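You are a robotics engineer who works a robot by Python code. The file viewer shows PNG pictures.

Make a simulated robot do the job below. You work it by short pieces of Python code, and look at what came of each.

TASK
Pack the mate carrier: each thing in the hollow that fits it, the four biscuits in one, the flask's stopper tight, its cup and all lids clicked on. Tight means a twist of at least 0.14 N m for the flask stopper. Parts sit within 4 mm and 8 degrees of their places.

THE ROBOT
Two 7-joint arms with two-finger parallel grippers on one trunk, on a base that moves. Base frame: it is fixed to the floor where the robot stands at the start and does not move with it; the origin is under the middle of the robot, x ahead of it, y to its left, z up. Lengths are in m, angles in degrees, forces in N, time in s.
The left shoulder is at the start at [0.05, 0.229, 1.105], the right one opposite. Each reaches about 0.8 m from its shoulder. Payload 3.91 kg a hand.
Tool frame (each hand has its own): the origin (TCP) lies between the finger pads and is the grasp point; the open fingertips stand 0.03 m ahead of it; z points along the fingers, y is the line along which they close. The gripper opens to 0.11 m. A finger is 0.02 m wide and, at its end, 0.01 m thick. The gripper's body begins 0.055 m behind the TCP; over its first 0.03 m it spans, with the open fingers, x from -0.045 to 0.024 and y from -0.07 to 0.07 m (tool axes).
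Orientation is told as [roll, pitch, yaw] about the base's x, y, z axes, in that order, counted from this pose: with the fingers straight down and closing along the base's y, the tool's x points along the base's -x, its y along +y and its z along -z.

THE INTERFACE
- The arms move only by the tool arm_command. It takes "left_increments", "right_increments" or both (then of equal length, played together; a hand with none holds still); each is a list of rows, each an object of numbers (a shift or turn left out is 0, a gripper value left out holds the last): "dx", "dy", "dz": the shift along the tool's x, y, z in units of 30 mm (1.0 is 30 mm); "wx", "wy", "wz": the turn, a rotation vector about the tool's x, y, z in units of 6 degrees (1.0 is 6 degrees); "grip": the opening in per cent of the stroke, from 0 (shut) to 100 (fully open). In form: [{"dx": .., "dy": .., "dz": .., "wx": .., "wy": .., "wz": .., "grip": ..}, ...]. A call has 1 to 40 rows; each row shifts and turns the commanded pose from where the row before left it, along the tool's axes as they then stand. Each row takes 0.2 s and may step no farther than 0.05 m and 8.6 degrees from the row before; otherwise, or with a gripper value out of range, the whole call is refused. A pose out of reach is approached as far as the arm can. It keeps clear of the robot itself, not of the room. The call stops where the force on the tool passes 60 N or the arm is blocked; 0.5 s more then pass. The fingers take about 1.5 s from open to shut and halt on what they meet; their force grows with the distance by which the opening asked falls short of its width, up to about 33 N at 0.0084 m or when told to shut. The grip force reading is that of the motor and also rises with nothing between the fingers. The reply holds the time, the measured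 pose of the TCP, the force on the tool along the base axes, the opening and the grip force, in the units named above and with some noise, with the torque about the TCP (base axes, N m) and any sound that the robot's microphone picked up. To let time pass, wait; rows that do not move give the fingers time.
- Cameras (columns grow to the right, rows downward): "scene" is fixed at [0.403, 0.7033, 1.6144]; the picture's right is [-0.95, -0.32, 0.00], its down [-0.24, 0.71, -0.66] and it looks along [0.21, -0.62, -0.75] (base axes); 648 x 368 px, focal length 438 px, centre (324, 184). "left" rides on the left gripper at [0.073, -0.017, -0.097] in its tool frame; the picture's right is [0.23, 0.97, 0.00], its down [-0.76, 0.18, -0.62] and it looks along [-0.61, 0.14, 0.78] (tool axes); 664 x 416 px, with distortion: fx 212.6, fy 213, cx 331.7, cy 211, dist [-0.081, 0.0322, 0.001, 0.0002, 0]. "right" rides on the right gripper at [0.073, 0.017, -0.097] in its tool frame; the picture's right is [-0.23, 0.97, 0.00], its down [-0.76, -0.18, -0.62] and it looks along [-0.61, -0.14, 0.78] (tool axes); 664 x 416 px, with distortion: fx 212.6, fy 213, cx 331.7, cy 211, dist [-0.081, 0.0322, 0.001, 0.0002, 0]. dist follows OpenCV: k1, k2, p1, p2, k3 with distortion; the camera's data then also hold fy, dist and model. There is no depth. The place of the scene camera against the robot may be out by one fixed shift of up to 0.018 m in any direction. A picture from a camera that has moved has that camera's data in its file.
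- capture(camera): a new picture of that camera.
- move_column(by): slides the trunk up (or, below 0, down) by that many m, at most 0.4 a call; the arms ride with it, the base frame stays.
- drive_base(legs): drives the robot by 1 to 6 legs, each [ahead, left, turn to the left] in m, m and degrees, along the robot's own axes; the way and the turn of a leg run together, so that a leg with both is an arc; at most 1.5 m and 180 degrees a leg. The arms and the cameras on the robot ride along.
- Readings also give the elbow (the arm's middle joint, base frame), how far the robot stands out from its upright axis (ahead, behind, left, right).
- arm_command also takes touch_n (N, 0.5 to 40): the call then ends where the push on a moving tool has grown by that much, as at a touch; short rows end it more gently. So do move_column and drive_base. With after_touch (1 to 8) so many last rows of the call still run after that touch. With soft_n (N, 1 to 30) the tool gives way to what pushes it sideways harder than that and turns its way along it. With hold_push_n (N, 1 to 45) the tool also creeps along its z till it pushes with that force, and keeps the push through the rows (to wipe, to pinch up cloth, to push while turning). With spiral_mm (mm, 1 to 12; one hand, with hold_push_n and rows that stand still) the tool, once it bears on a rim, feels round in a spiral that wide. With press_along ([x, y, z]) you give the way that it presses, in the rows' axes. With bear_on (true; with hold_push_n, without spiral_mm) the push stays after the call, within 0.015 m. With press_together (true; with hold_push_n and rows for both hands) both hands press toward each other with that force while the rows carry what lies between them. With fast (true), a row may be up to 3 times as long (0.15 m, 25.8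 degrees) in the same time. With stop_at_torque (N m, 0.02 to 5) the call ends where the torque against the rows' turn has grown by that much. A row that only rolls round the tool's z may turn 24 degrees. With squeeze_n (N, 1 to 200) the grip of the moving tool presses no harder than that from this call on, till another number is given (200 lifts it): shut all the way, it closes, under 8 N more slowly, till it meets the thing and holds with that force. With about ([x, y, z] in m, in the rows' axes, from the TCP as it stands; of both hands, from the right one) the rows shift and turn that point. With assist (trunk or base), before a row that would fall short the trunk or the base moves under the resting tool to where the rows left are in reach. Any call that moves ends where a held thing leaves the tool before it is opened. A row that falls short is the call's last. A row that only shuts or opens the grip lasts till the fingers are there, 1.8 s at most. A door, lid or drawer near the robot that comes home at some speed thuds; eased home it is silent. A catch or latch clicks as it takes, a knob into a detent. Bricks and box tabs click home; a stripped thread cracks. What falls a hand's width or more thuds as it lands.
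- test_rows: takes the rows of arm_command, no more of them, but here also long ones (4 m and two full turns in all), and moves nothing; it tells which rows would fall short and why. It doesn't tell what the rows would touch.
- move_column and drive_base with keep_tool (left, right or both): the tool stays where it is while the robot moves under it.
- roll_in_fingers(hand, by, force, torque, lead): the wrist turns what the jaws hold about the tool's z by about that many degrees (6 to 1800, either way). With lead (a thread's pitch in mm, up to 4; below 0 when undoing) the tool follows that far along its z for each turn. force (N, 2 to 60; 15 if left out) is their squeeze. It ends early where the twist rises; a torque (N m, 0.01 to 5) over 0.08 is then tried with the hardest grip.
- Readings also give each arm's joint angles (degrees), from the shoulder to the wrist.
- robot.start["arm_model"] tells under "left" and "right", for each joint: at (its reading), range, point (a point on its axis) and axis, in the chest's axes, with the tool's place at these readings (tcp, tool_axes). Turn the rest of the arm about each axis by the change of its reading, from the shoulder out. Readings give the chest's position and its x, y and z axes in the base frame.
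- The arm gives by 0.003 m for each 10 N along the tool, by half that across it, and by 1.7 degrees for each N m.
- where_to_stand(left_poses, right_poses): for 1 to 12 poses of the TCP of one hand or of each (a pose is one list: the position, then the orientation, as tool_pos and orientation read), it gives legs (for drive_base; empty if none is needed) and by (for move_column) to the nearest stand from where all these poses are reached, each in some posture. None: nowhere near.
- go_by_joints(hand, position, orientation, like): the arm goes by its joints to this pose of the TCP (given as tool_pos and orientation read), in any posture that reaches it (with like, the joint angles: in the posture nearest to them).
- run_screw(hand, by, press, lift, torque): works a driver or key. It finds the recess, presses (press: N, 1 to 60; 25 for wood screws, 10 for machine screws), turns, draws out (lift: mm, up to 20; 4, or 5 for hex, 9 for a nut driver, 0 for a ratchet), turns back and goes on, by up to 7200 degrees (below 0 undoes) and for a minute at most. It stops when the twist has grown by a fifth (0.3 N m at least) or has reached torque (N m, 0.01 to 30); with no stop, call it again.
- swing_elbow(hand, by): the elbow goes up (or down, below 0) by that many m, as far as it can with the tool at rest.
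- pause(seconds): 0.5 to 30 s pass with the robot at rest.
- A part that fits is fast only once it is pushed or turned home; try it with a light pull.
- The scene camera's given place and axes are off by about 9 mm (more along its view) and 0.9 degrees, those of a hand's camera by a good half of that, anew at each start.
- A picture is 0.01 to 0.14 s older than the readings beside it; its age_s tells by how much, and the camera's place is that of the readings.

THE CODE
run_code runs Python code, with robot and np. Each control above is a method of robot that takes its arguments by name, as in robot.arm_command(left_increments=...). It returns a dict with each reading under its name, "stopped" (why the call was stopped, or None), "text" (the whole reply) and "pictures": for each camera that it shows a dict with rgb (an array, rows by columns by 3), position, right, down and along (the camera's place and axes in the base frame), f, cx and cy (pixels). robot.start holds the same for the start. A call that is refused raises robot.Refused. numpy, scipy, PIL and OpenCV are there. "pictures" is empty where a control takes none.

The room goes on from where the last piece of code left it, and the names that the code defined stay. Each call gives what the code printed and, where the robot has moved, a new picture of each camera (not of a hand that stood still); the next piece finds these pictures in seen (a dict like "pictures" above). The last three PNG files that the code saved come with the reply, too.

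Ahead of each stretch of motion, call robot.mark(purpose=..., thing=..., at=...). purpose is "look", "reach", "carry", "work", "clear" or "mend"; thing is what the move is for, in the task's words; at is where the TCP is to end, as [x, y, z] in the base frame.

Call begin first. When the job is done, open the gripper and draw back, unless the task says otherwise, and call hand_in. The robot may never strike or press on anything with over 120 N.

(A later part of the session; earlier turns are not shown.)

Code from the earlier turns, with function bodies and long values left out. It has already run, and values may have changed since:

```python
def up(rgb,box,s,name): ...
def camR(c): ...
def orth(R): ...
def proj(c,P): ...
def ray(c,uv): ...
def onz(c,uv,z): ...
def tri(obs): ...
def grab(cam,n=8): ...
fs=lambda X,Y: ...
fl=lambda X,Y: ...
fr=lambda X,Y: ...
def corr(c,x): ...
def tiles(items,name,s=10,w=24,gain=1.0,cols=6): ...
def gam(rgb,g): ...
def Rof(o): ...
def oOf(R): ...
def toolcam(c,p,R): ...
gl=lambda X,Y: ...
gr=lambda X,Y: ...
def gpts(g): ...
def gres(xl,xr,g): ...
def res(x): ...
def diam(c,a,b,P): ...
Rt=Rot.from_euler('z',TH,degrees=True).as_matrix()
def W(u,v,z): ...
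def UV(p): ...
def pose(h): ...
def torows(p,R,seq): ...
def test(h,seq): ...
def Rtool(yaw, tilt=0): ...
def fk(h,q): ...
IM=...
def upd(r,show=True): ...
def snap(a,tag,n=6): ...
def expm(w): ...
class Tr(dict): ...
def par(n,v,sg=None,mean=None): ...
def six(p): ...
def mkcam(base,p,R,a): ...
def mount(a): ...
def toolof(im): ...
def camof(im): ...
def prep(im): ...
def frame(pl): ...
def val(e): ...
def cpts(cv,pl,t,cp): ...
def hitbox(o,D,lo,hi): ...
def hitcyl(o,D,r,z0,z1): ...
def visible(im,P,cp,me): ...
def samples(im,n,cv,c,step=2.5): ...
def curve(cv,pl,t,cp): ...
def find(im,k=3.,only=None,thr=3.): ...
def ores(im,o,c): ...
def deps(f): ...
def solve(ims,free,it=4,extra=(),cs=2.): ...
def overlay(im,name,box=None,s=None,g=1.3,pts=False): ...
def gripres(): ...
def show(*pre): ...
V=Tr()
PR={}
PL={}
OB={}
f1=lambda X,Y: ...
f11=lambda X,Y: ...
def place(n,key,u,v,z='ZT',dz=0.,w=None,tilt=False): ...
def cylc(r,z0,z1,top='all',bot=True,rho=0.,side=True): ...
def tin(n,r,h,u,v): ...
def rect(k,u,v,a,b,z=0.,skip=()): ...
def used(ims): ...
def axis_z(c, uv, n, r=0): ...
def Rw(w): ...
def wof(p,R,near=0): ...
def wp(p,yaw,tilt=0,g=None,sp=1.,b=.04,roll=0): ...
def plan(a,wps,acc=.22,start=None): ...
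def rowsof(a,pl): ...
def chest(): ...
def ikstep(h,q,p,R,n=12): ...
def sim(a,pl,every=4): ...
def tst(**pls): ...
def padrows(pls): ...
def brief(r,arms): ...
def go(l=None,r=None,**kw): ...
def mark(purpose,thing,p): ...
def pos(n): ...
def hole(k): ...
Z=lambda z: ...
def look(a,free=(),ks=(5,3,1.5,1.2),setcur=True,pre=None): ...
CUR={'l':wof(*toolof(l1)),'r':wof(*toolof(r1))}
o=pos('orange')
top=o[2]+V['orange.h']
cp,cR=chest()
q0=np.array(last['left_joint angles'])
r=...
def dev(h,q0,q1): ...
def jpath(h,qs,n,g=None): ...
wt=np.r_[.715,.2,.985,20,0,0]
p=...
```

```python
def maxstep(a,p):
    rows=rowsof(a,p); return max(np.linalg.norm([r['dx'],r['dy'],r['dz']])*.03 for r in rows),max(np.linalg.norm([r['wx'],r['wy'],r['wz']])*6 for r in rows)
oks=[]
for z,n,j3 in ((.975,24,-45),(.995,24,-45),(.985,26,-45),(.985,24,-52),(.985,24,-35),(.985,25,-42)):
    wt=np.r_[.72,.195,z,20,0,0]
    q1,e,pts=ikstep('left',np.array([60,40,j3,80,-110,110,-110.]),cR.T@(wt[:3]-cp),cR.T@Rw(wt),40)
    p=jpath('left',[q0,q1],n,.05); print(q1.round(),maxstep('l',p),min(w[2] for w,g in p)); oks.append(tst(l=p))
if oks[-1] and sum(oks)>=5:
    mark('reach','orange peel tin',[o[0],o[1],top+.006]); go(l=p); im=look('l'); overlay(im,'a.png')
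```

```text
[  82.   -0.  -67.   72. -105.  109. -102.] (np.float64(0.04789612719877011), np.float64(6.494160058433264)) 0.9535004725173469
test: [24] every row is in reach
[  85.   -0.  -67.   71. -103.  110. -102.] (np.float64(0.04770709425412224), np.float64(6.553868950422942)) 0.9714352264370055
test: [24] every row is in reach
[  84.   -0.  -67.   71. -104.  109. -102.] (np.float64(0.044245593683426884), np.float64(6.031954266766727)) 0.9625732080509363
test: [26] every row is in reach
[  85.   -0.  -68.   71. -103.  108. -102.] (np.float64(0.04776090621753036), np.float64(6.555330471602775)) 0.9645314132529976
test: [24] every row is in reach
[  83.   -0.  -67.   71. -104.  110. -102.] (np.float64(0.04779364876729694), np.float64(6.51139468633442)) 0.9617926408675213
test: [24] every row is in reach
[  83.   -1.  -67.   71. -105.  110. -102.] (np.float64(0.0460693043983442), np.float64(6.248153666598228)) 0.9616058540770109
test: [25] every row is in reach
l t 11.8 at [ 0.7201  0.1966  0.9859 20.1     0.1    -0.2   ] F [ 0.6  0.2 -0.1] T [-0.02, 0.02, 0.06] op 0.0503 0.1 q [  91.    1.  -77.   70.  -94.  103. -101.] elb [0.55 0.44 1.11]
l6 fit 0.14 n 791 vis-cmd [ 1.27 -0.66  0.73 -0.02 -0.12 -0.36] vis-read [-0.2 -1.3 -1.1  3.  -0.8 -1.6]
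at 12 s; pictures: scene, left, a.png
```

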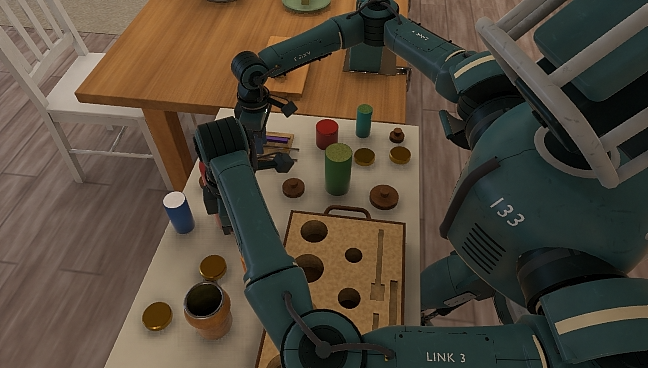

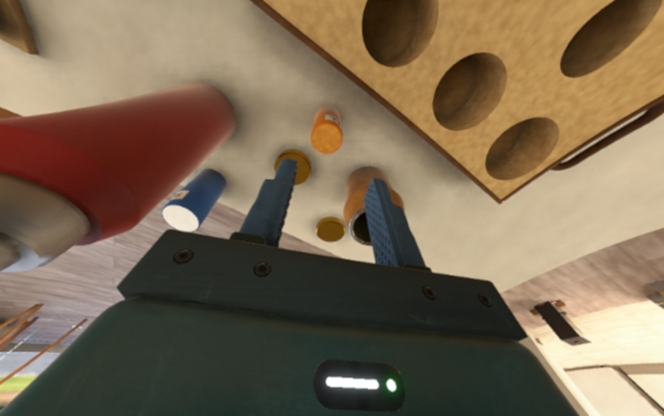

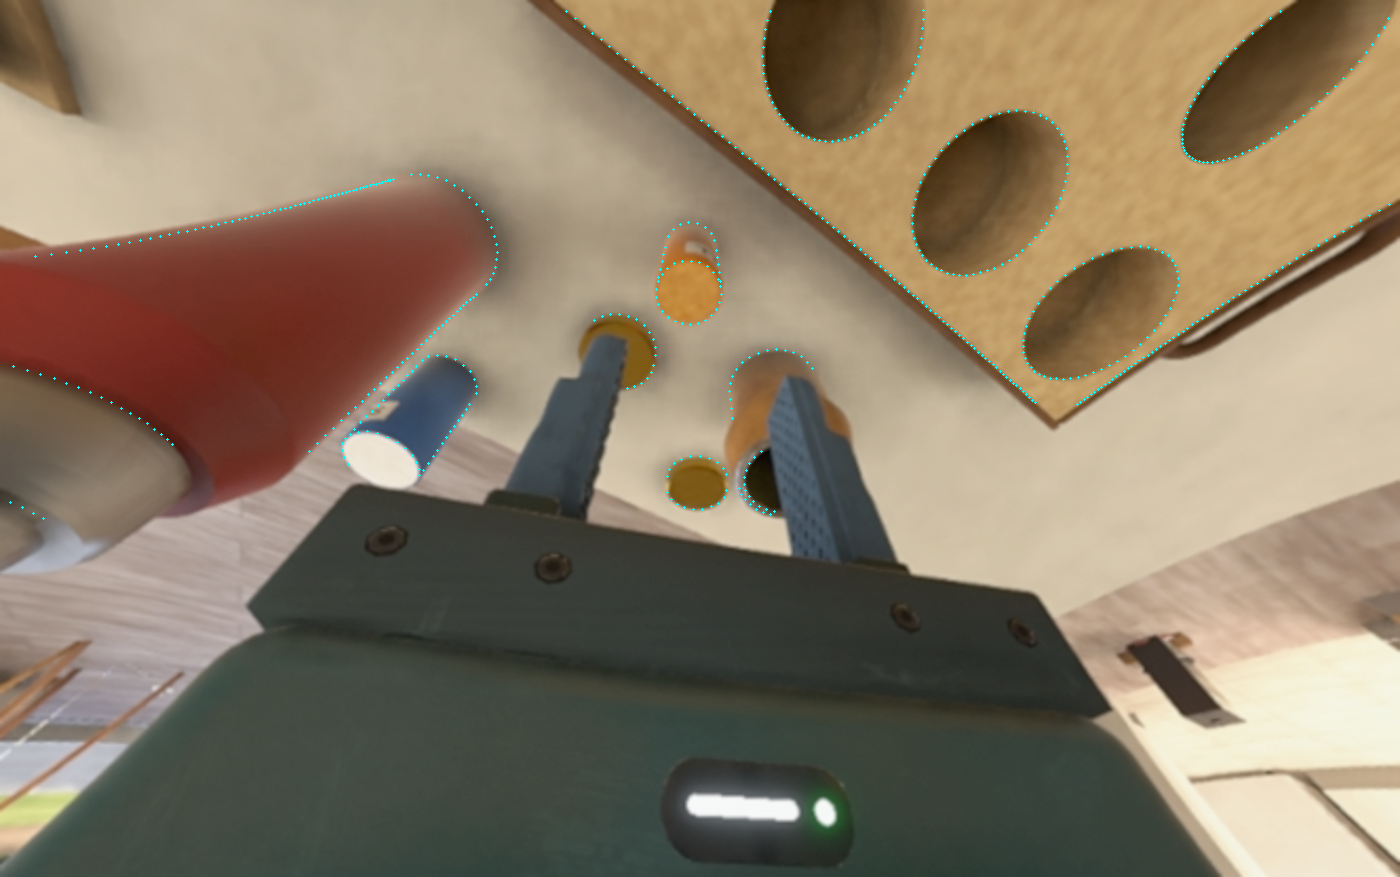

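```python
PR['lidT.r']=(.0225,.002)
def refit(ims=None,ks=(1.5,1.2)):
    ims=ims or [im for im in IM if not im.get('bad')]
    for k in ks:
        for im in ims: find(im,k)
        e=solve(ims,used(ims),2,[gripres])
    for a in 'lr':
        im=[i for i in IM if i['cam']==a][-1]; w=wof(*toolof(im),CUR[a][3])
        if np.linalg.norm((w-CUR[a])[:3])<.003: print(a,'shift',((w-CUR[a])*[1e3,1e3,1e3,1,1,1]).round(2)); CUR[a]=w
    print('refit',e)
refit(ks=(2.5,1.5,1.2)); show('Z','l.','r.','orange','lid','knob','l6','r5')
o=pos('orange'); top=o[2]+V['orange.h']
p=plan('l',[wp([o[0],o[1],top+.06],20,b=.03,sp=.7),wp([o[0],o[1],top+.007],20,sp=.45)])
if tst(l=p): go(l=p); im=look('l'); overlay(im,'a.png')
```

```text
l shift [ 0.49  0.39 -0.12  0.04  0.07  0.08]
r shift [ 0.33 -0.58  0.01 -0.   -0.12  0.02]
refit 0.1145153501248507
ZT=796.5(1.4)  ZC=853.6(1.4)
l.cx=-343.0(123.7)  l.cy=111.6(180.9)  l.f=-0.7(0.8)  l.m0=-1.2(0.2)  l.m1=-0.4(0.6)  l.m2=0.6(1.2)  l.m3=-2.3(1.1)  l.m4=1.8(1.0)  l.m5=-11.3(0.9)
r.cx=329.5(116.6)  r.cy=676.7(179.1)  r.f=-0.1(0.7)  r.m0=-3.5(0.2)  r.m1=-2.0(0.6)  r.m2=-1.6(1.2)  r.m3=-5.3(1.1)  r.m4=-3.7(1.0)  r.m5=3.4(0.9)
orange.r=15.4(0.1)  orange.h=77.4(0.2)  orange.u=725.3(0.8)  orange.v=190.5(0.5)
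lid.h=11.1(0.1)  lidS.r=18.8(0.1)  lidS.u=449.7(0.8)  lidS.v=-253.4(0.7)  lidM.r=26.0(0.1)  lidM.u=686.0(0.8)  lidM.v=-45.0(0.5)  lidL.r=33.1(0.1)  lidL.u=474.6(0.7)  lidL.v=-45.8(0.5)  lidT.r=22.7(0.1)  lidT.u=887.8(1.0)  lidT.v=-37.9(0.6)
knob.r=10.2(0.1)  knob.h=28.2(0.2)
l6.d0=0.3(0.5)  l6.d1=-0.9(0.5)  l6.d2=-1.2(0.5)  l6.d3=1.2(0.8)  l6.d4=-0.2(0.9)  l6.d5=-0.9(0.8)
r5.d0=-0.4(0.6)  r5.d1=0.7(0.6)  r5.d2=1.0(0.5)  r5.d3=-2.7(1.1)  r5.d4=-1.2(1.1)  r5.d5=0.4(0.9)
test: [8] every row is in reach
l t 13.8 at [ 0.7255  0.1853  0.905  19.8    -0.2     3.6   ] F [ 0.2 -3.  41.7] T [-1.22, -0.44, 0.02] op 0.0508 2.6 q [  83.    2.  -81.   72.  -99.   92. -102.] elb [0.55 0.44 1.07]
l7 fit 0.18 n 459 vis-cmd [ 0.6  -6.22 23.14 -0.2  -0.22  3.42] vis-read [-0.  -1.  -1.   1.8  0.6 -0.2]
at 14 s; pictures: scene, left, a.png
```

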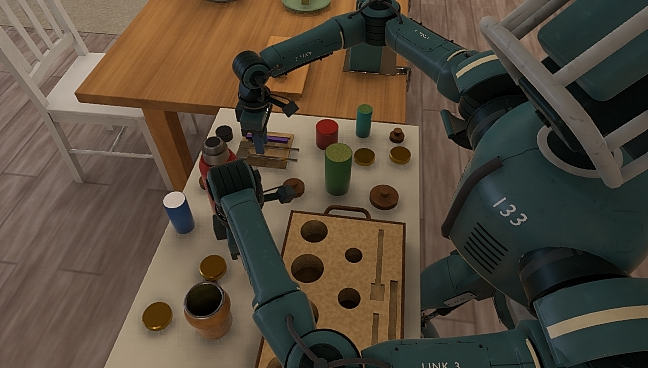

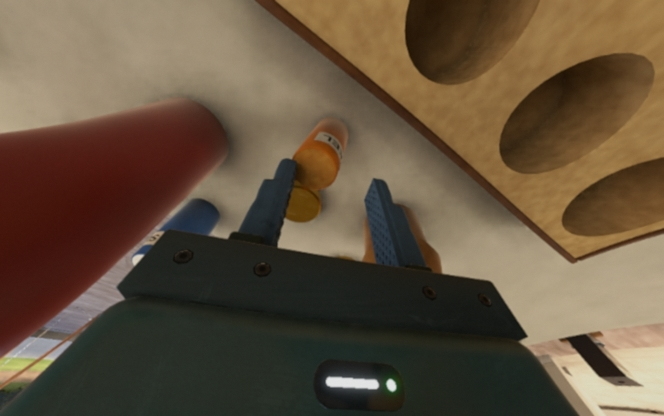

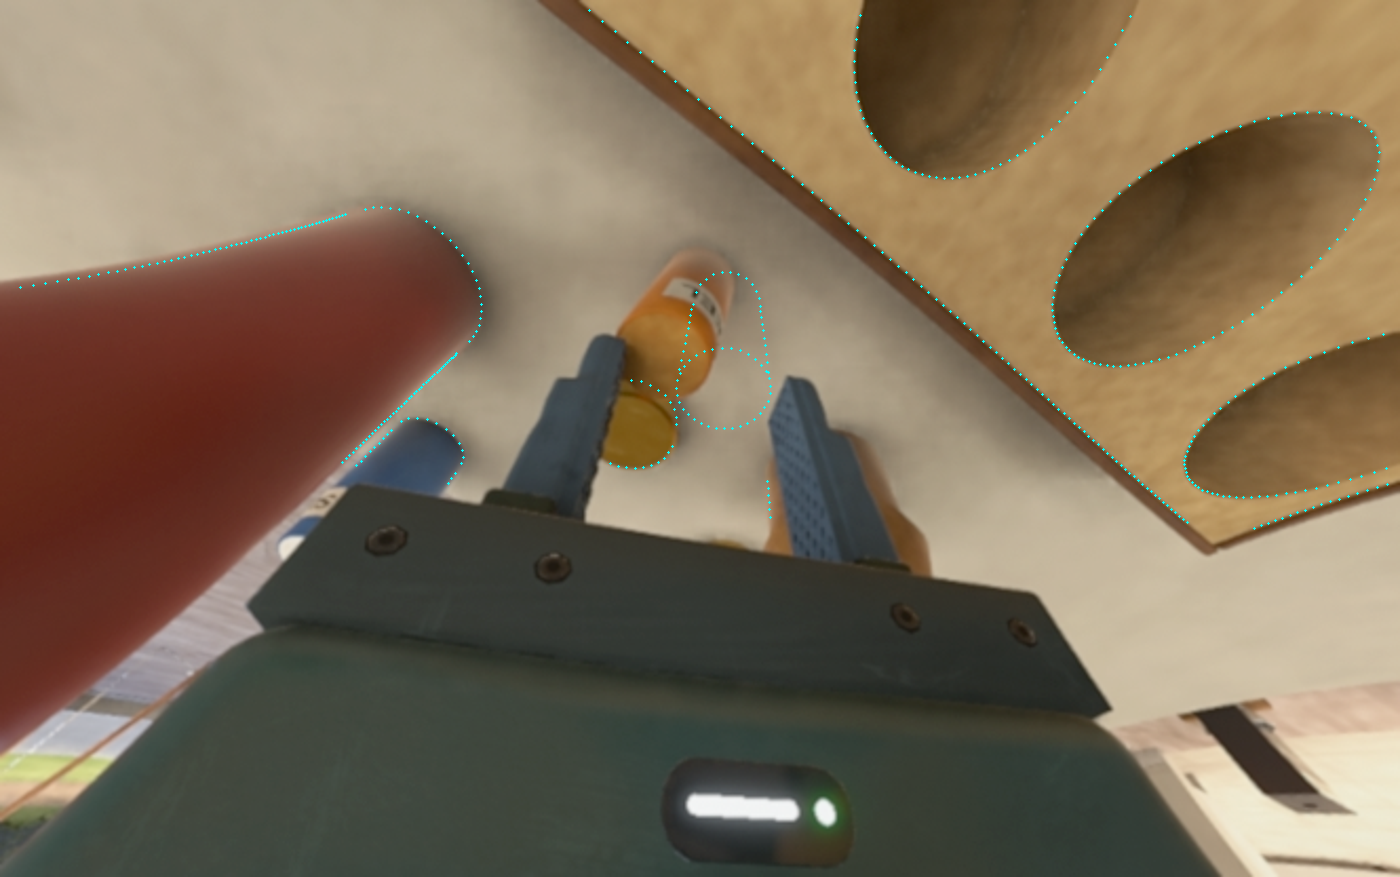

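```python
l7=IM[-1]; sc=snap('s','s8'); prep(sc); sc['bad']=True
up(gam(l7['c']['rgb'],1.4),(260,100,400,240),7,'a.png'); up(gam(sc['c']['rgb'],1.8),(190,190,300,310),8,'b.png')
c=camof(l7)
print(onz(c,[666/2.108,357/2.108],top),onz(c,[700/2.108,250/2.108],V['ZT']),o)
p,R=toolof(l7); print(p+R@[0,-.03,.03],p+R@[0,.03,.03])
up(gam(IM[6]['c']['rgb'],1.4),(260,80,400,220),7,'c.png')
```

```text
[0.7256 0.1684 0.8739] [0.7114 0.1661 0.7965] [0.7253 0.1905 0.7965]
[0.7367 0.1544 0.8759] [0.7164 0.2108 0.8723]
at 14 s; pictures: a.png, b.png, c.png
```

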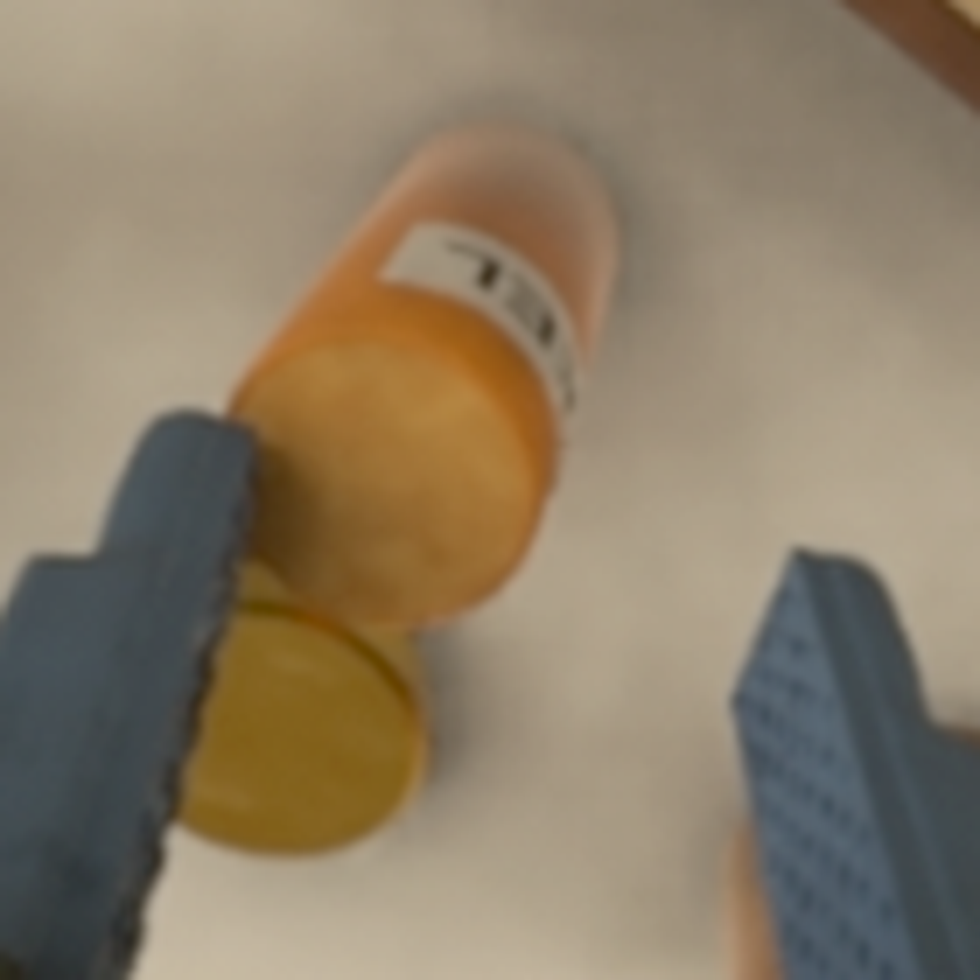

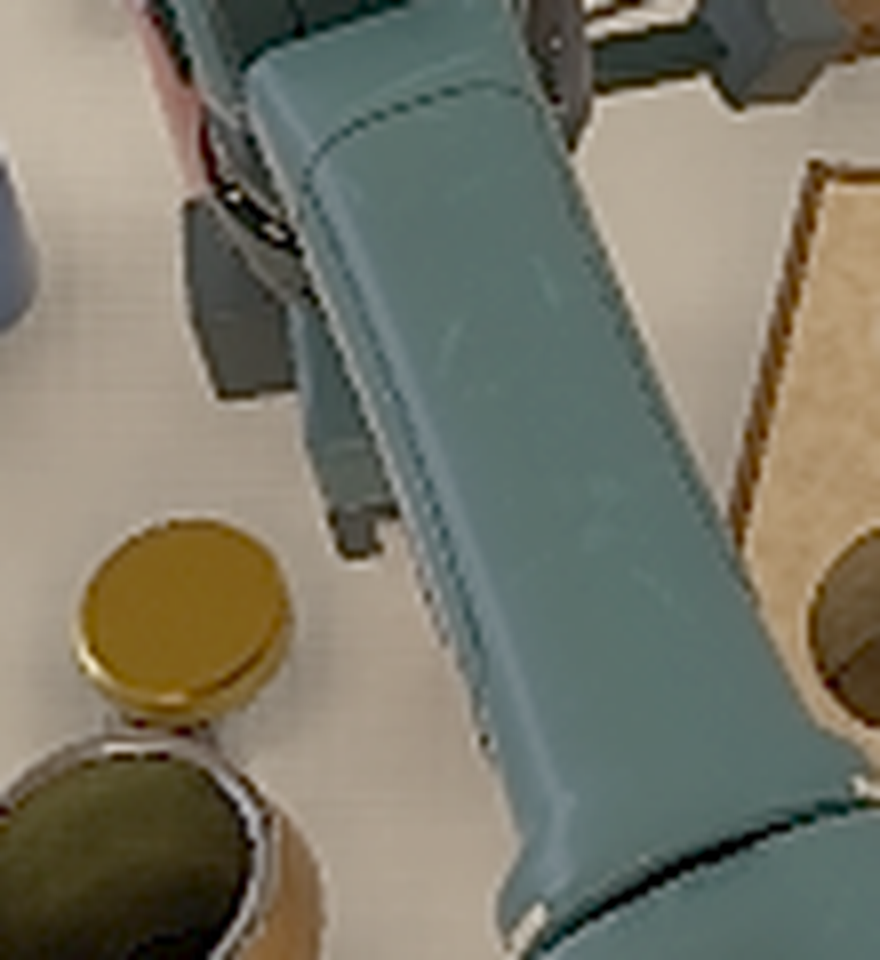

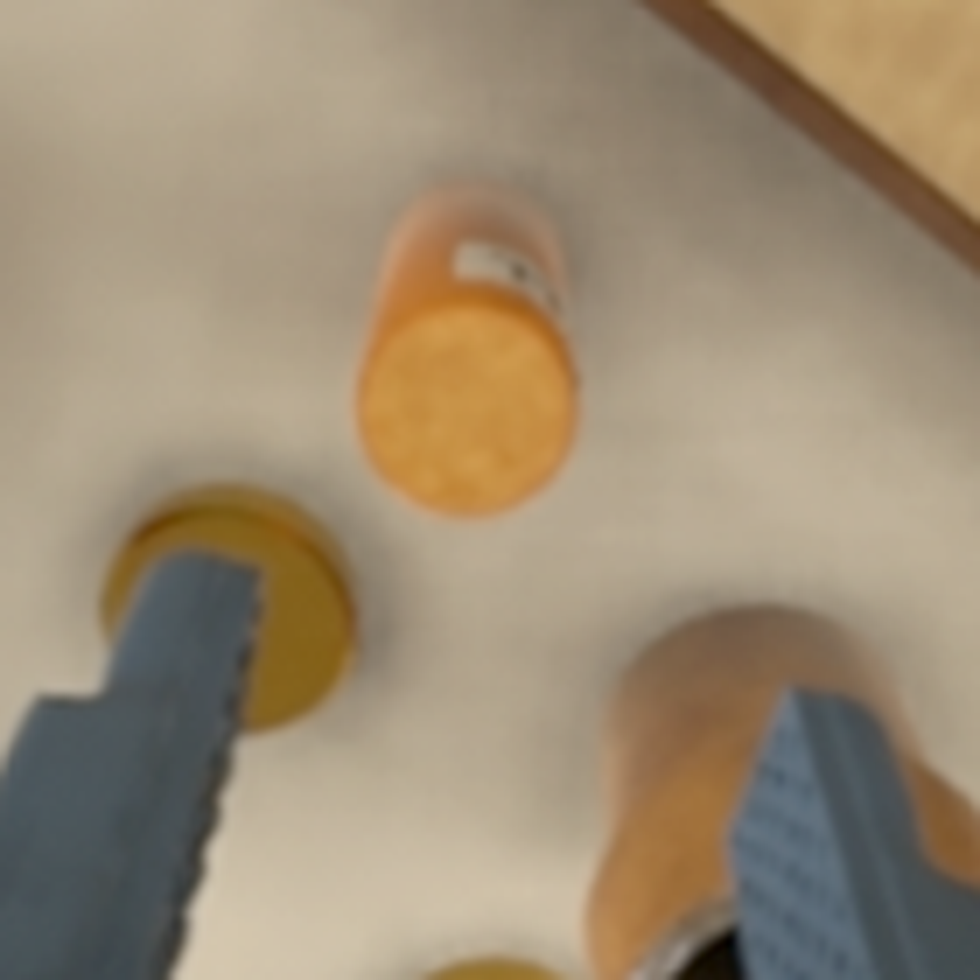

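```python
l7['bad']=True
CUR['l']=l7['cmd'].copy()
w=CUR['l']
p=[(np.r_[w[:2],w[2]+dz,w[3:]],g) for dz,g in ((.004,None),(.009,None),(.014,None),(.019,None),(.024,None),(.029,None),(.034,None),(.037,None),(.038,.064))]
mark('mend','orange peel tin',p[-1][0]); r=go(l=p); print(r['text'])
place('orange','orange2',.7256,.171)
im=look('l',free=['orange2.u','orange2.v'],ks=(8,5,3,1.5,1.2)); overlay(im,'a.png')
```

```text
l t 16.1 at [ 0.7237  0.1907  0.9194 20.1     0.2     0.4   ] F [0.1 0.6 0.2] T [0.0, 0.01, -0.01] op 0.0644 0.1 q [  85.    2.  -81.   71.  -97.   96. -101.] elb [0.55 0.44 1.08]
clock: 16.1
left_tool_pos: [0.6729, 0.3276, 0.9194]
left_orientation: [-0.4, 0.2, 31.3]
left_contact_force: [0.0, 0.6, 0.2]
left_torque: [0.0, 0.01, -0.01]
left_opening: 0.0644
left_grip_force: 0.1
left_joint angles: [85.0, 1.7, -81.4, 71.0, -97.2, 96.0, -101.2]
left_elbow: [0.4559, 0.5354, 1.0774]
right_tool_pos: [0.7854, 0.0266, 0.8741]
right_orientation: [0.1, 0.2, 11.4]
right_contact_force: [-0.3, -0.2, -0.6]
right_torque: [0.0, 0.02, 0.02]
right_opening: 0.0243
right_grip_force: 0.1
right_joint angles: [89.0, 62.5, -95.5, 89.9, -90.3, 83.6, -143.0]
right_elbow: [0.572, -0.1849, 1.0952]
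left joints allow a turn about the tool's z of: [70.0, -280.0]
trunk travel left (down, up): [-0.325, 0.178]
robot x, y, heading: [0.1933, 0.2047, 21.3]
stands out: [0.534, 0.295, 0.295, 0.556]
chest position: [0.1991, 0.2042, 1.1039]
chest axes: [[0.9337, 0.358, 0.0], [-0.358, 0.9337, 0.0], [0.0, 0.0, 1.0]]
l9 fit 0.15 n 597 vis-cmd [-1.02 -0.6  -0.41  0.02  0.23  0.36] vis-read [ 0.3 -0.6 -1.2  0.5  0.  -1.6]
   orange2.u=723.5(-2.1)  orange2.v=173.8(+2.8)
at 16 s; pictures: scene, left, a.png
```

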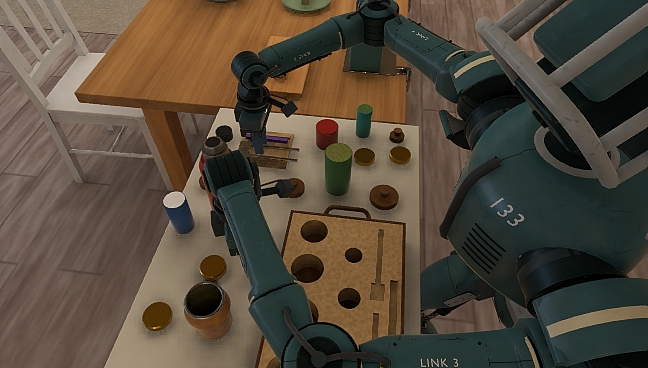

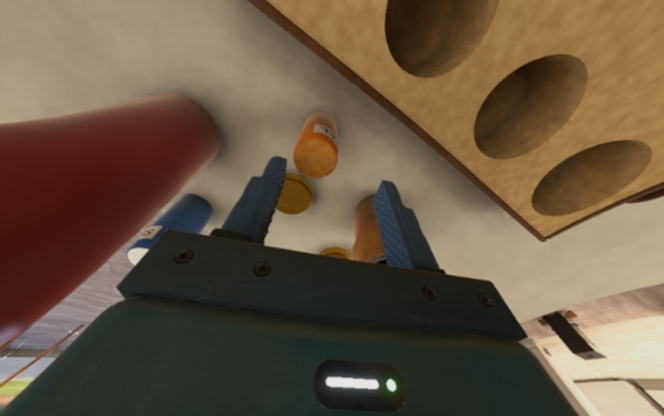

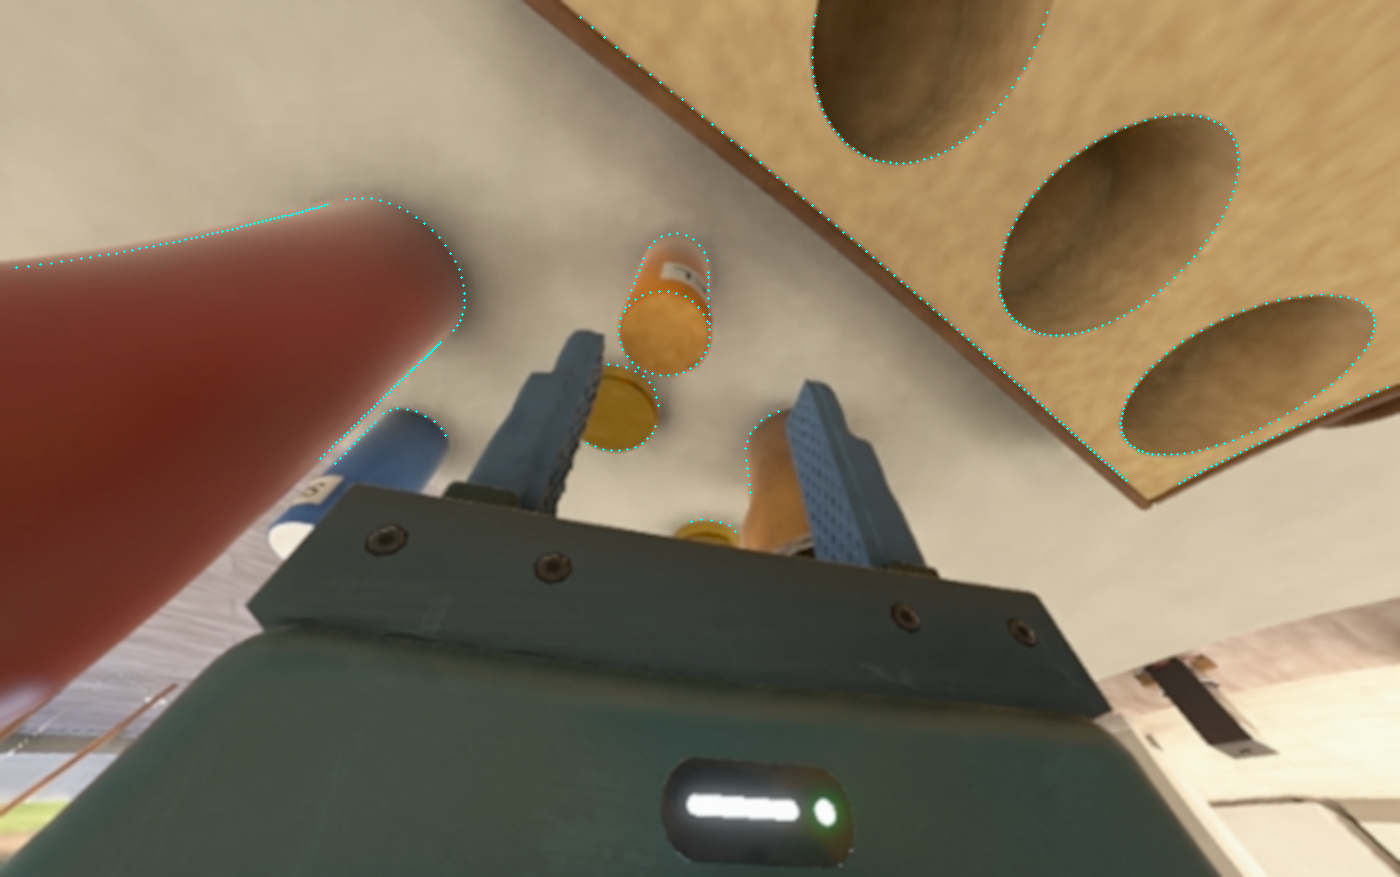

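```python
def line(a,w1,step=.005,g=None,start=None):
    w0=CUR[a] if start is None else start; w1=np.array(w1,float)
    if len(w1)==3: w1=np.r_[w1,w0[3:]]
    n=max(1,int(np.ceil(np.linalg.norm((w1-w0)[:3])/step-1e-6)),int(np.ceil(np.linalg.norm((w1-w0)[3:])/3)))
    return [(w0+(w1-w0)*(i+1)/n,g) for i in range(n)]
def grip(a,g,**kw): return go(**{a:[(CUR[a].copy(),g)]},**kw)
o=pos('orange'); top=o[2]+V['orange.h']
p=line('l',np.r_[o[:2],top+.038,20,0,0]); p+=line('l',np.r_[o[:2],top+.007,20,0,0],start=p[-1][0])
mark('reach','orange peel tin',p[-1][0]); r=go(l=p,touch_n=4)
im=look('l',free=['orange2.u','orange2.v']); overlay(im,'a.png')
print(pos('orange')-CUR['l'][:3])
if not r['stopped'] and np.linalg.norm((pos('orange')-CUR['l'][:3])[:2])<.002:
    grip('l',0,squeeze_n=20); im=look('l'); overlay(im,'b.png',(240,90,440,250))
```

```text
l t 18.7 at [ 0.7224  0.1738  0.8812 20.1    -0.3    -0.1   ] F [-1.2 -0.1  0. ] T [-0.01, 0.04, 0.0] op 0.0644 0.0 q [  82.   -1.  -84.   69. -100.   92. -100.] elb [0.55 0.42 1.06]
l10 fit 0.19 n 519 vis-cmd [-0.34 -0.14 -1.05  0.05 -0.24  0.  ] vis-read [-0.2 -0.7 -1.4 -2.1  0.7  0.4]
   orange2.u=723.4(-2.2)  orange2.v=173.7(+2.7)
[ 0.0002  0.0001 -0.0833]
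l t 20.4 at [ 0.7223  0.1738  0.881  20.1    -0.3    -0.    ] F [0.4 0.2 0.1] T [-0.01, -0.01, -0.01] op 0.0312 19.0 q [  82.   -1.  -84.   69. -100.   92. -100.] elb [0.55 0.42 1.06]
  stopped: None {'left_mean force': [-0.04, -0.11, 0.03], 'right_mean force': [-0.1, -0.01, -0.09]}
l11 fit 0.18 n 473 vis-cmd [-0.16  0.09 -0.33  0.01 -0.07 -0.01] vis-read [-0.3 -0.6 -1.5 -1.  -0.1  0.3]
at 20 s; pictures: scene, left, a.png, b.png
```

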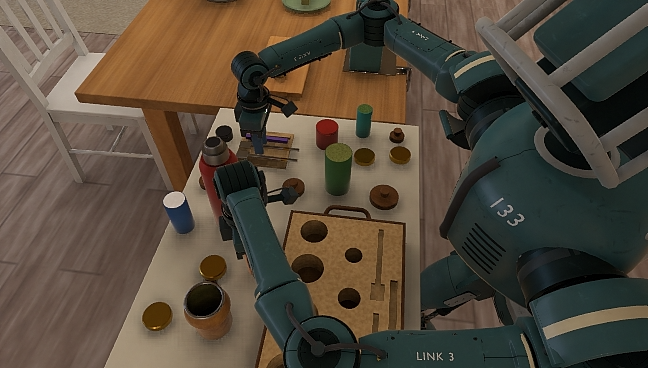

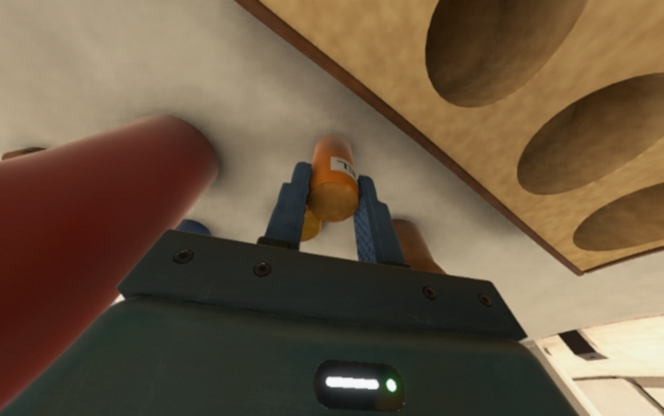

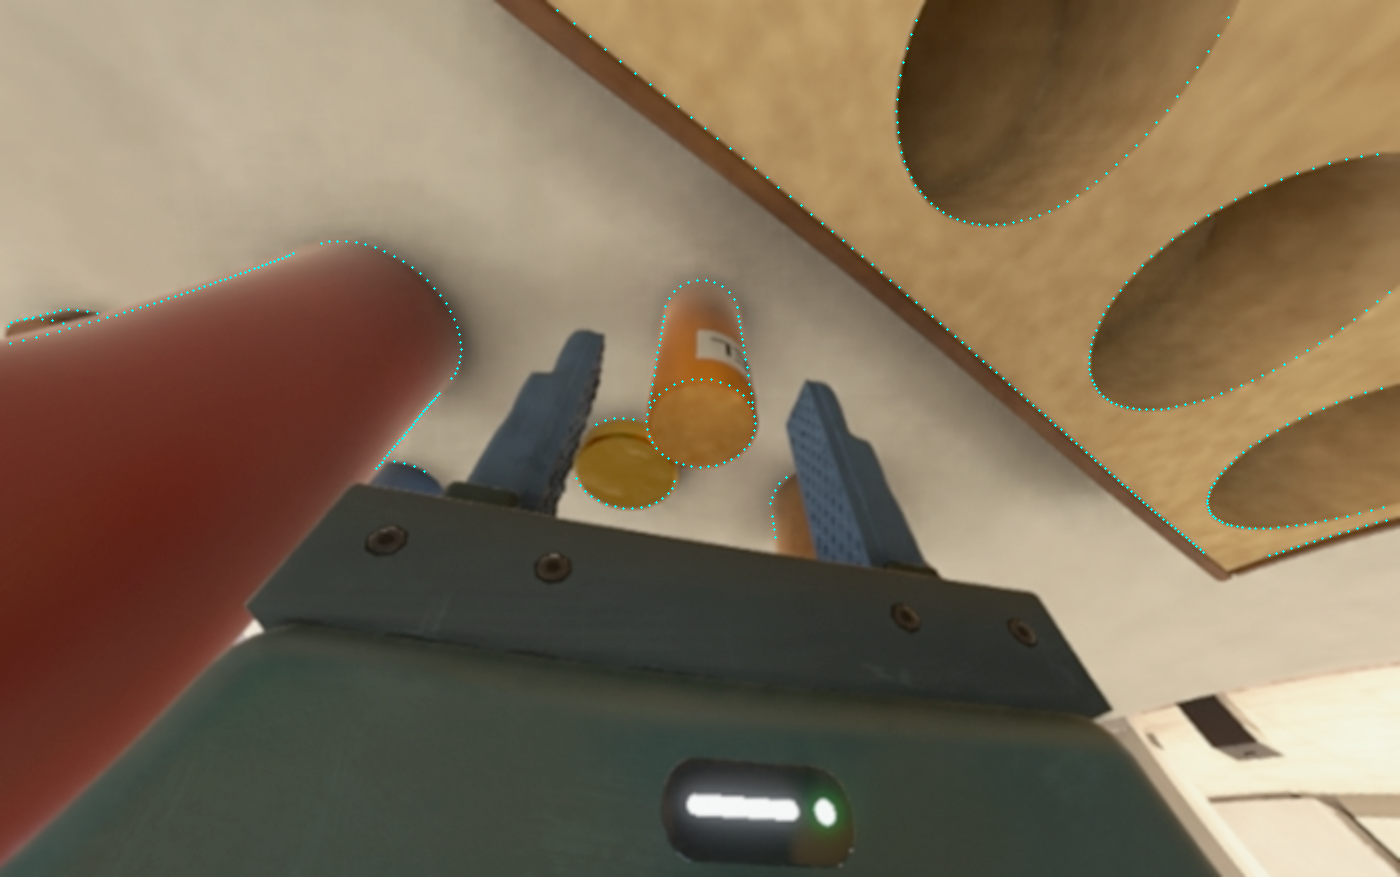

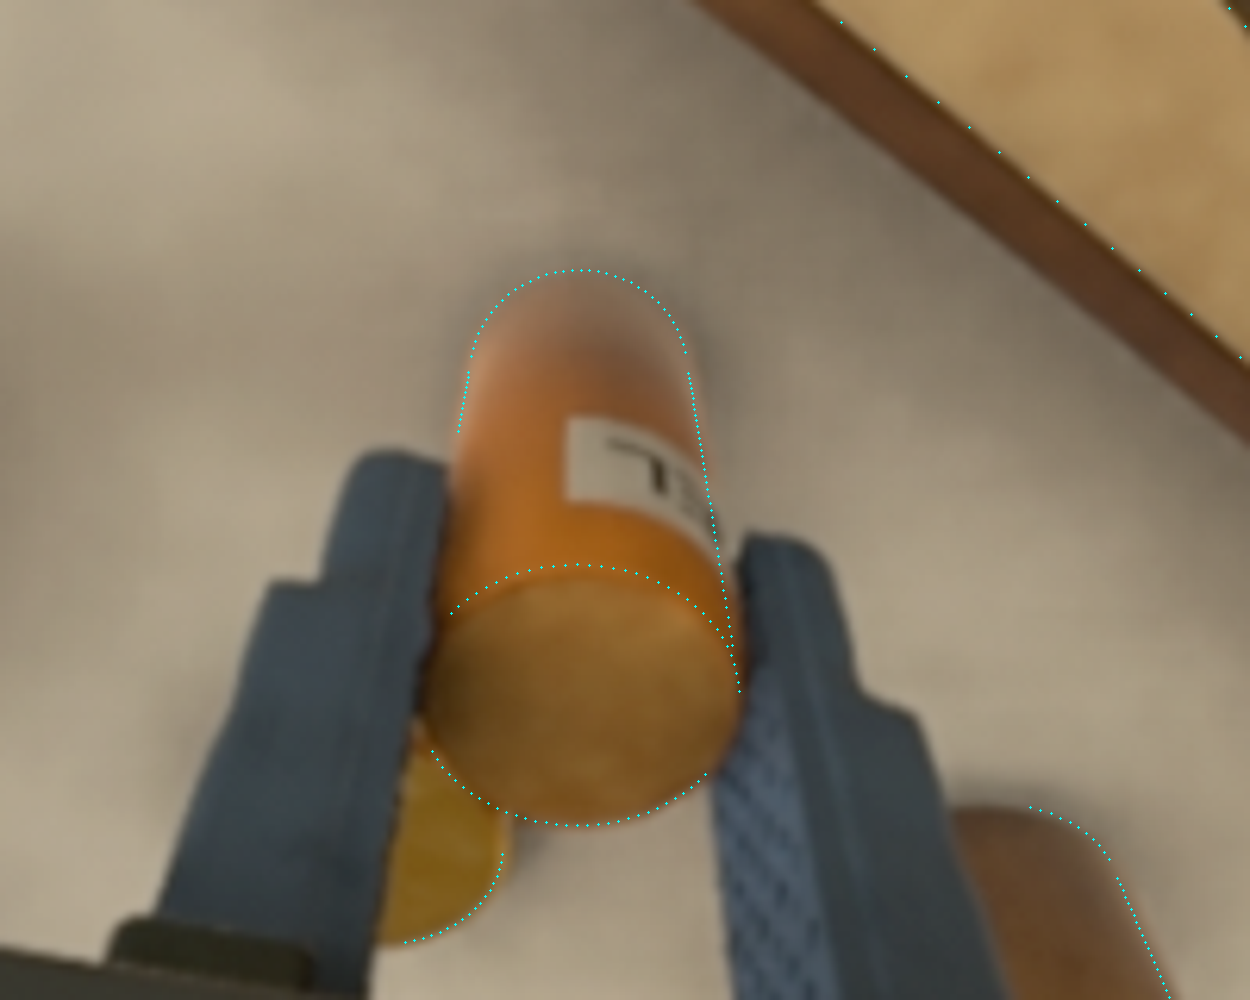

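```python
for n in ('orange','teal','green','blue'):
    par(n+'.ri',V[n+'.r']-.001,.0007)
    OB[n]['curves']=cylc(n+'.r',0.,n+'.h',top='far')+[('c',n+'.ri',n+'.h','near',0.)]
def frame(pl):
    o=np.array([V[pl['u']],V[pl['v']],V[pl['z']]+V[pl.get('dz',0.)]])
    R=expm([V[pl.get('a',0.)],V[pl.get('b',0.)],0])@expm([0,0,V[pl.get('w',0.)]])
    if 'im' in pl:
        p,Rr=toolof(pl['im']); Rg=Rr@pl['Rg'].T; return p+Rg@o,Rg@R
    return o,R
HELD={}
def take(a,n,sg=.001,sa=.01):
    o,R=frame(PL[n]); d=o-CUR[a][:3]; key=n+'H%d'%len(IM); pl=dict(Rg=Rw(CUR[a]))
    for k,v in zip('uvz',d): pl[k]=par(key+'.'+k,v,sg)
    for k in 'ab': pl[k]=par(key+'.'+k,V[PL[n].get(k,0.)],sa)
    if 'w' in PL[n]: pl['w']=par(key+'.w',V[PL[n]['w']],sa)
    HELD[a]=(n,pl); del PL[n]
def lookh(a,free=(),**kw):
    n,pl=HELD[a]
    def pre(im): im['pl'][n]=dict(pl,im=im)
    im=look(a,free=[pl[k] for k in 'uvzabw' if k in pl]+list(free),pre=pre,**kw)
    o,R=frame(im['pl'][n]); print('   held at',o.round(4),'tilt deg',np.degrees(R[:2,2]).round(2)); return im
def tcp_for(a,o,yaw,level=True):
    n,pl=HELD[a]; d=np.array([V[pl[k]] for k in 'uvz']); Ro=expm([V[pl['a']],V[pl['b']],0]) if level else np.eye(3)
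    R=Ro.T@pl['Rg']; y0=wof(d,R,yaw)[3]; Rz=expm([0,0,np.radians(yaw-y0)])
    return wof(np.array(o)-Rz@Ro.T@d,Rz@R,yaw)
def wpw(w,dz=0,**kw): return wp(w[:3]+Z(dz),w[3],w[4],roll=w[5],**kw)
refit(); show('Z','orange','l.m')
take('l','orange')
w=tcp_for('l',hole('h5')+Z(.010),20)
p=plan('l',[wpw(CUR['l'],.10,b=.025,sp=.8),wpw(w,.035,b=.025,sp=.9),wpw(w,sp=.3)])
if tst(l=p):
    mark('carry','orange peel tin',w[:3]-Z(.058)); go(l=p); im=lookh('l'); overlay(im,'a.png'); print(hole('h5'))
```

```text
l shift [-0.08  0.23  0.6   0.01 -0.01 -0.02]
r shift [-0.14  0.61  0.53  0.    0.    0.04]
refit 0.1153857838668784
ZT=797.5(1.3)  ZC=854.5(1.3)
orange.r=15.8(0.0)  orange.h=76.6(0.2)  orange.u=724.8(0.6)  orange.v=190.5(0.4)  orange2.u=723.1(0.6)  orange2.v=174.2(0.4)  orange.ri=14.6(0.1)
l.m0=-1.1(0.2)  l.m1=-0.3(0.6)  l.m2=0.4(1.1)  l.m3=-2.5(0.9)  l.m4=1.8(0.9)  l.m5=-11.4(0.8)
test: [14] every row is in reach
l t 24.2 at [ 0.5304  0.1498  0.9493 20.     -0.2     0.1   ] F [-0.5 -0.  -0.3] T [-0.02, 0.02, 0.01] op 0.0312 18.5 q [ 92.   4. -84. 111. -87.  95. -62.] elb [0.55 0.44 1.11]
l12 fit 0.15 n 1039 vis-cmd [ 1.47 -0.63  2.89 -0.01  0.14 -0.04] vis-read [ 0.1 -0.4 -0.1  0.1  1.2 -0.2]
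   orangeH12.u=-0.3(-0.5)  orangeH12.v=-0.2(-0.3)  orangeH12.z=-81.0(+1.6)  orangeH12.a=-0.3(-0.3)  orangeH12.b=-5.5(-5.5)
   held at [0.5312 0.1491 0.869 ] tilt deg [-0.17  0.03]
[0.5305 0.1501 0.8545]
at 24 s; pictures: scene, left, a.png
```

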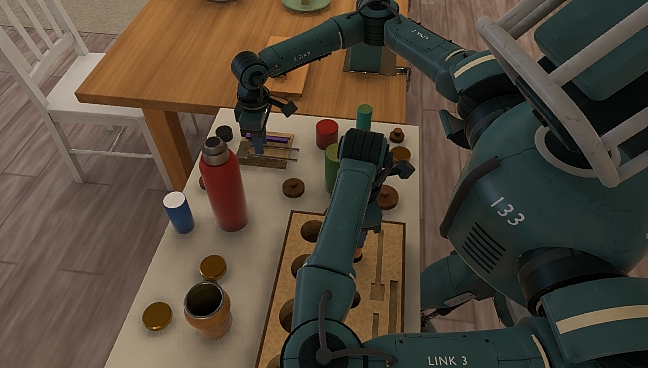

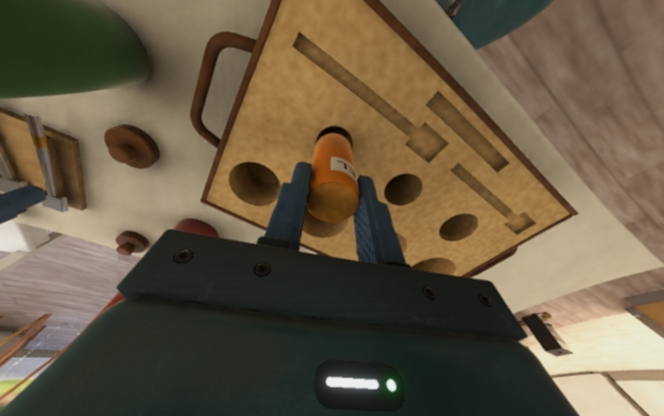

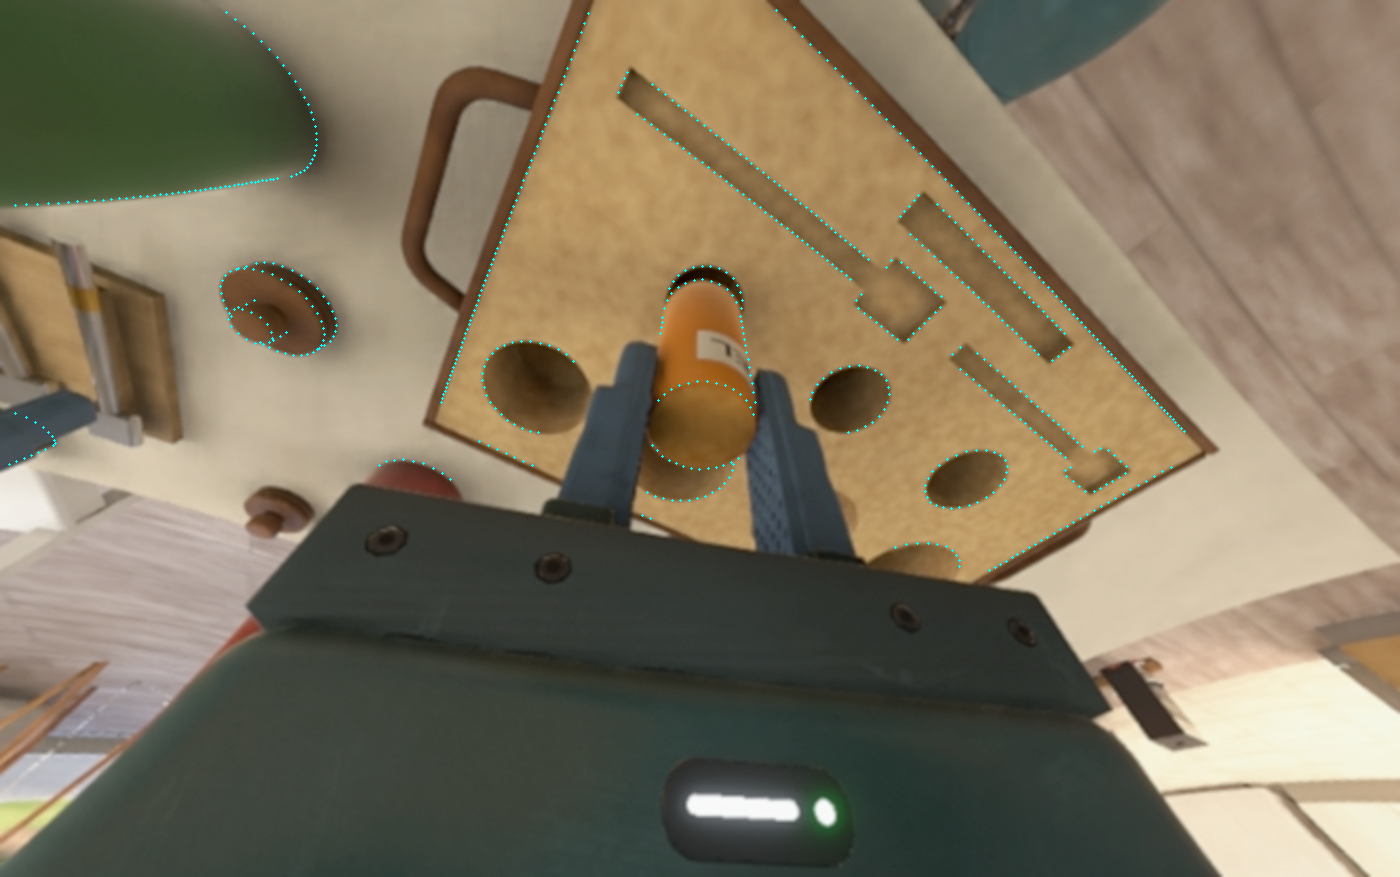

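```python
def take(a,n,sg=.001,sa=.008):
    o,R=frame(PL[n]); d=o-CUR[a][:3]; key=n+'H%d'%len(IM); pl=dict(Rg=Rw(CUR[a]))
    for k,v in zip('uvz',d): pl[k]=par(key+'.'+k,v,sg if k!='z' else .00015)
    for k in 'ab': pl[k]=par(key+'.'+k,V[PL[n].get(k,0.)],sa)
    if 'w' in PL[n]: pl['w']=par(key+'.w',V[PL[n]['w']],sa)
    HELD[a]=(n,pl); del PL[n]
PR['orangeH12.z']=(PR['orangeH12.z'][0],.00015)
refit(); show('orangeH','Z'); print(frame(IM[-1]['pl']['orange'])[0],hole('h5'))
w=tcp_for('l',hole('h5')+Z(.003),20)
r=go(l=line('l',w,.004),touch_n=4); im=lookh('l'); print(frame(im['pl']['orange'])[0]-hole('h5')); overlay(im,'a.png',(270,100,400,230))
```

```text
l shift [-0.09 -0.07  0.09  0.01 -0.02  0.  ]
r shift [ 0.12  0.11  0.02 -0.   -0.    0.01]
refit 0.11701111859478476
orangeH12.u=0.1(0.5)  orangeH12.v=0.1(0.5)  orangeH12.z=-82.5(0.1)  orangeH12.a=-0.0(2.2)  orangeH12.b=-5.4(2.4)
ZT=796.1(0.7)  ZC=853.1(0.7)
[0.5316 0.1493 0.8675] [0.5308 0.1502 0.8531]
l t 25.2 at [ 0.5306  0.1523  0.9408 20.     -0.2     0.1   ] F [0.5 0.5 0.4] T [-0.01, -0.02, 0.0] op 0.0312 19.3 q [ 90.   4. -86. 112. -88.  94. -62.] elb [0.55 0.45 1.11]
l13 fit 0.11 n 1049 vis-cmd [-0.08  0.52  0.64  0.01 -0.21  0.09] vis-read [-0.3 -1.1 -1.1  0.7  0.5  0.6]
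   orangeH12.u=0.1(-0.1)  orangeH12.v=0.1(-0.1)  orangeH12.z=-82.5(+0.1)  orangeH12.a=2.0(+2.0)  orangeH12.b=-7.0(-7.0)
   held at [0.5311 0.1508 0.8567] tilt deg [-0.32 -0.11]
[0.0003 0.0005 0.0037]
at 25 s; pictures: scene, left, a.png
```

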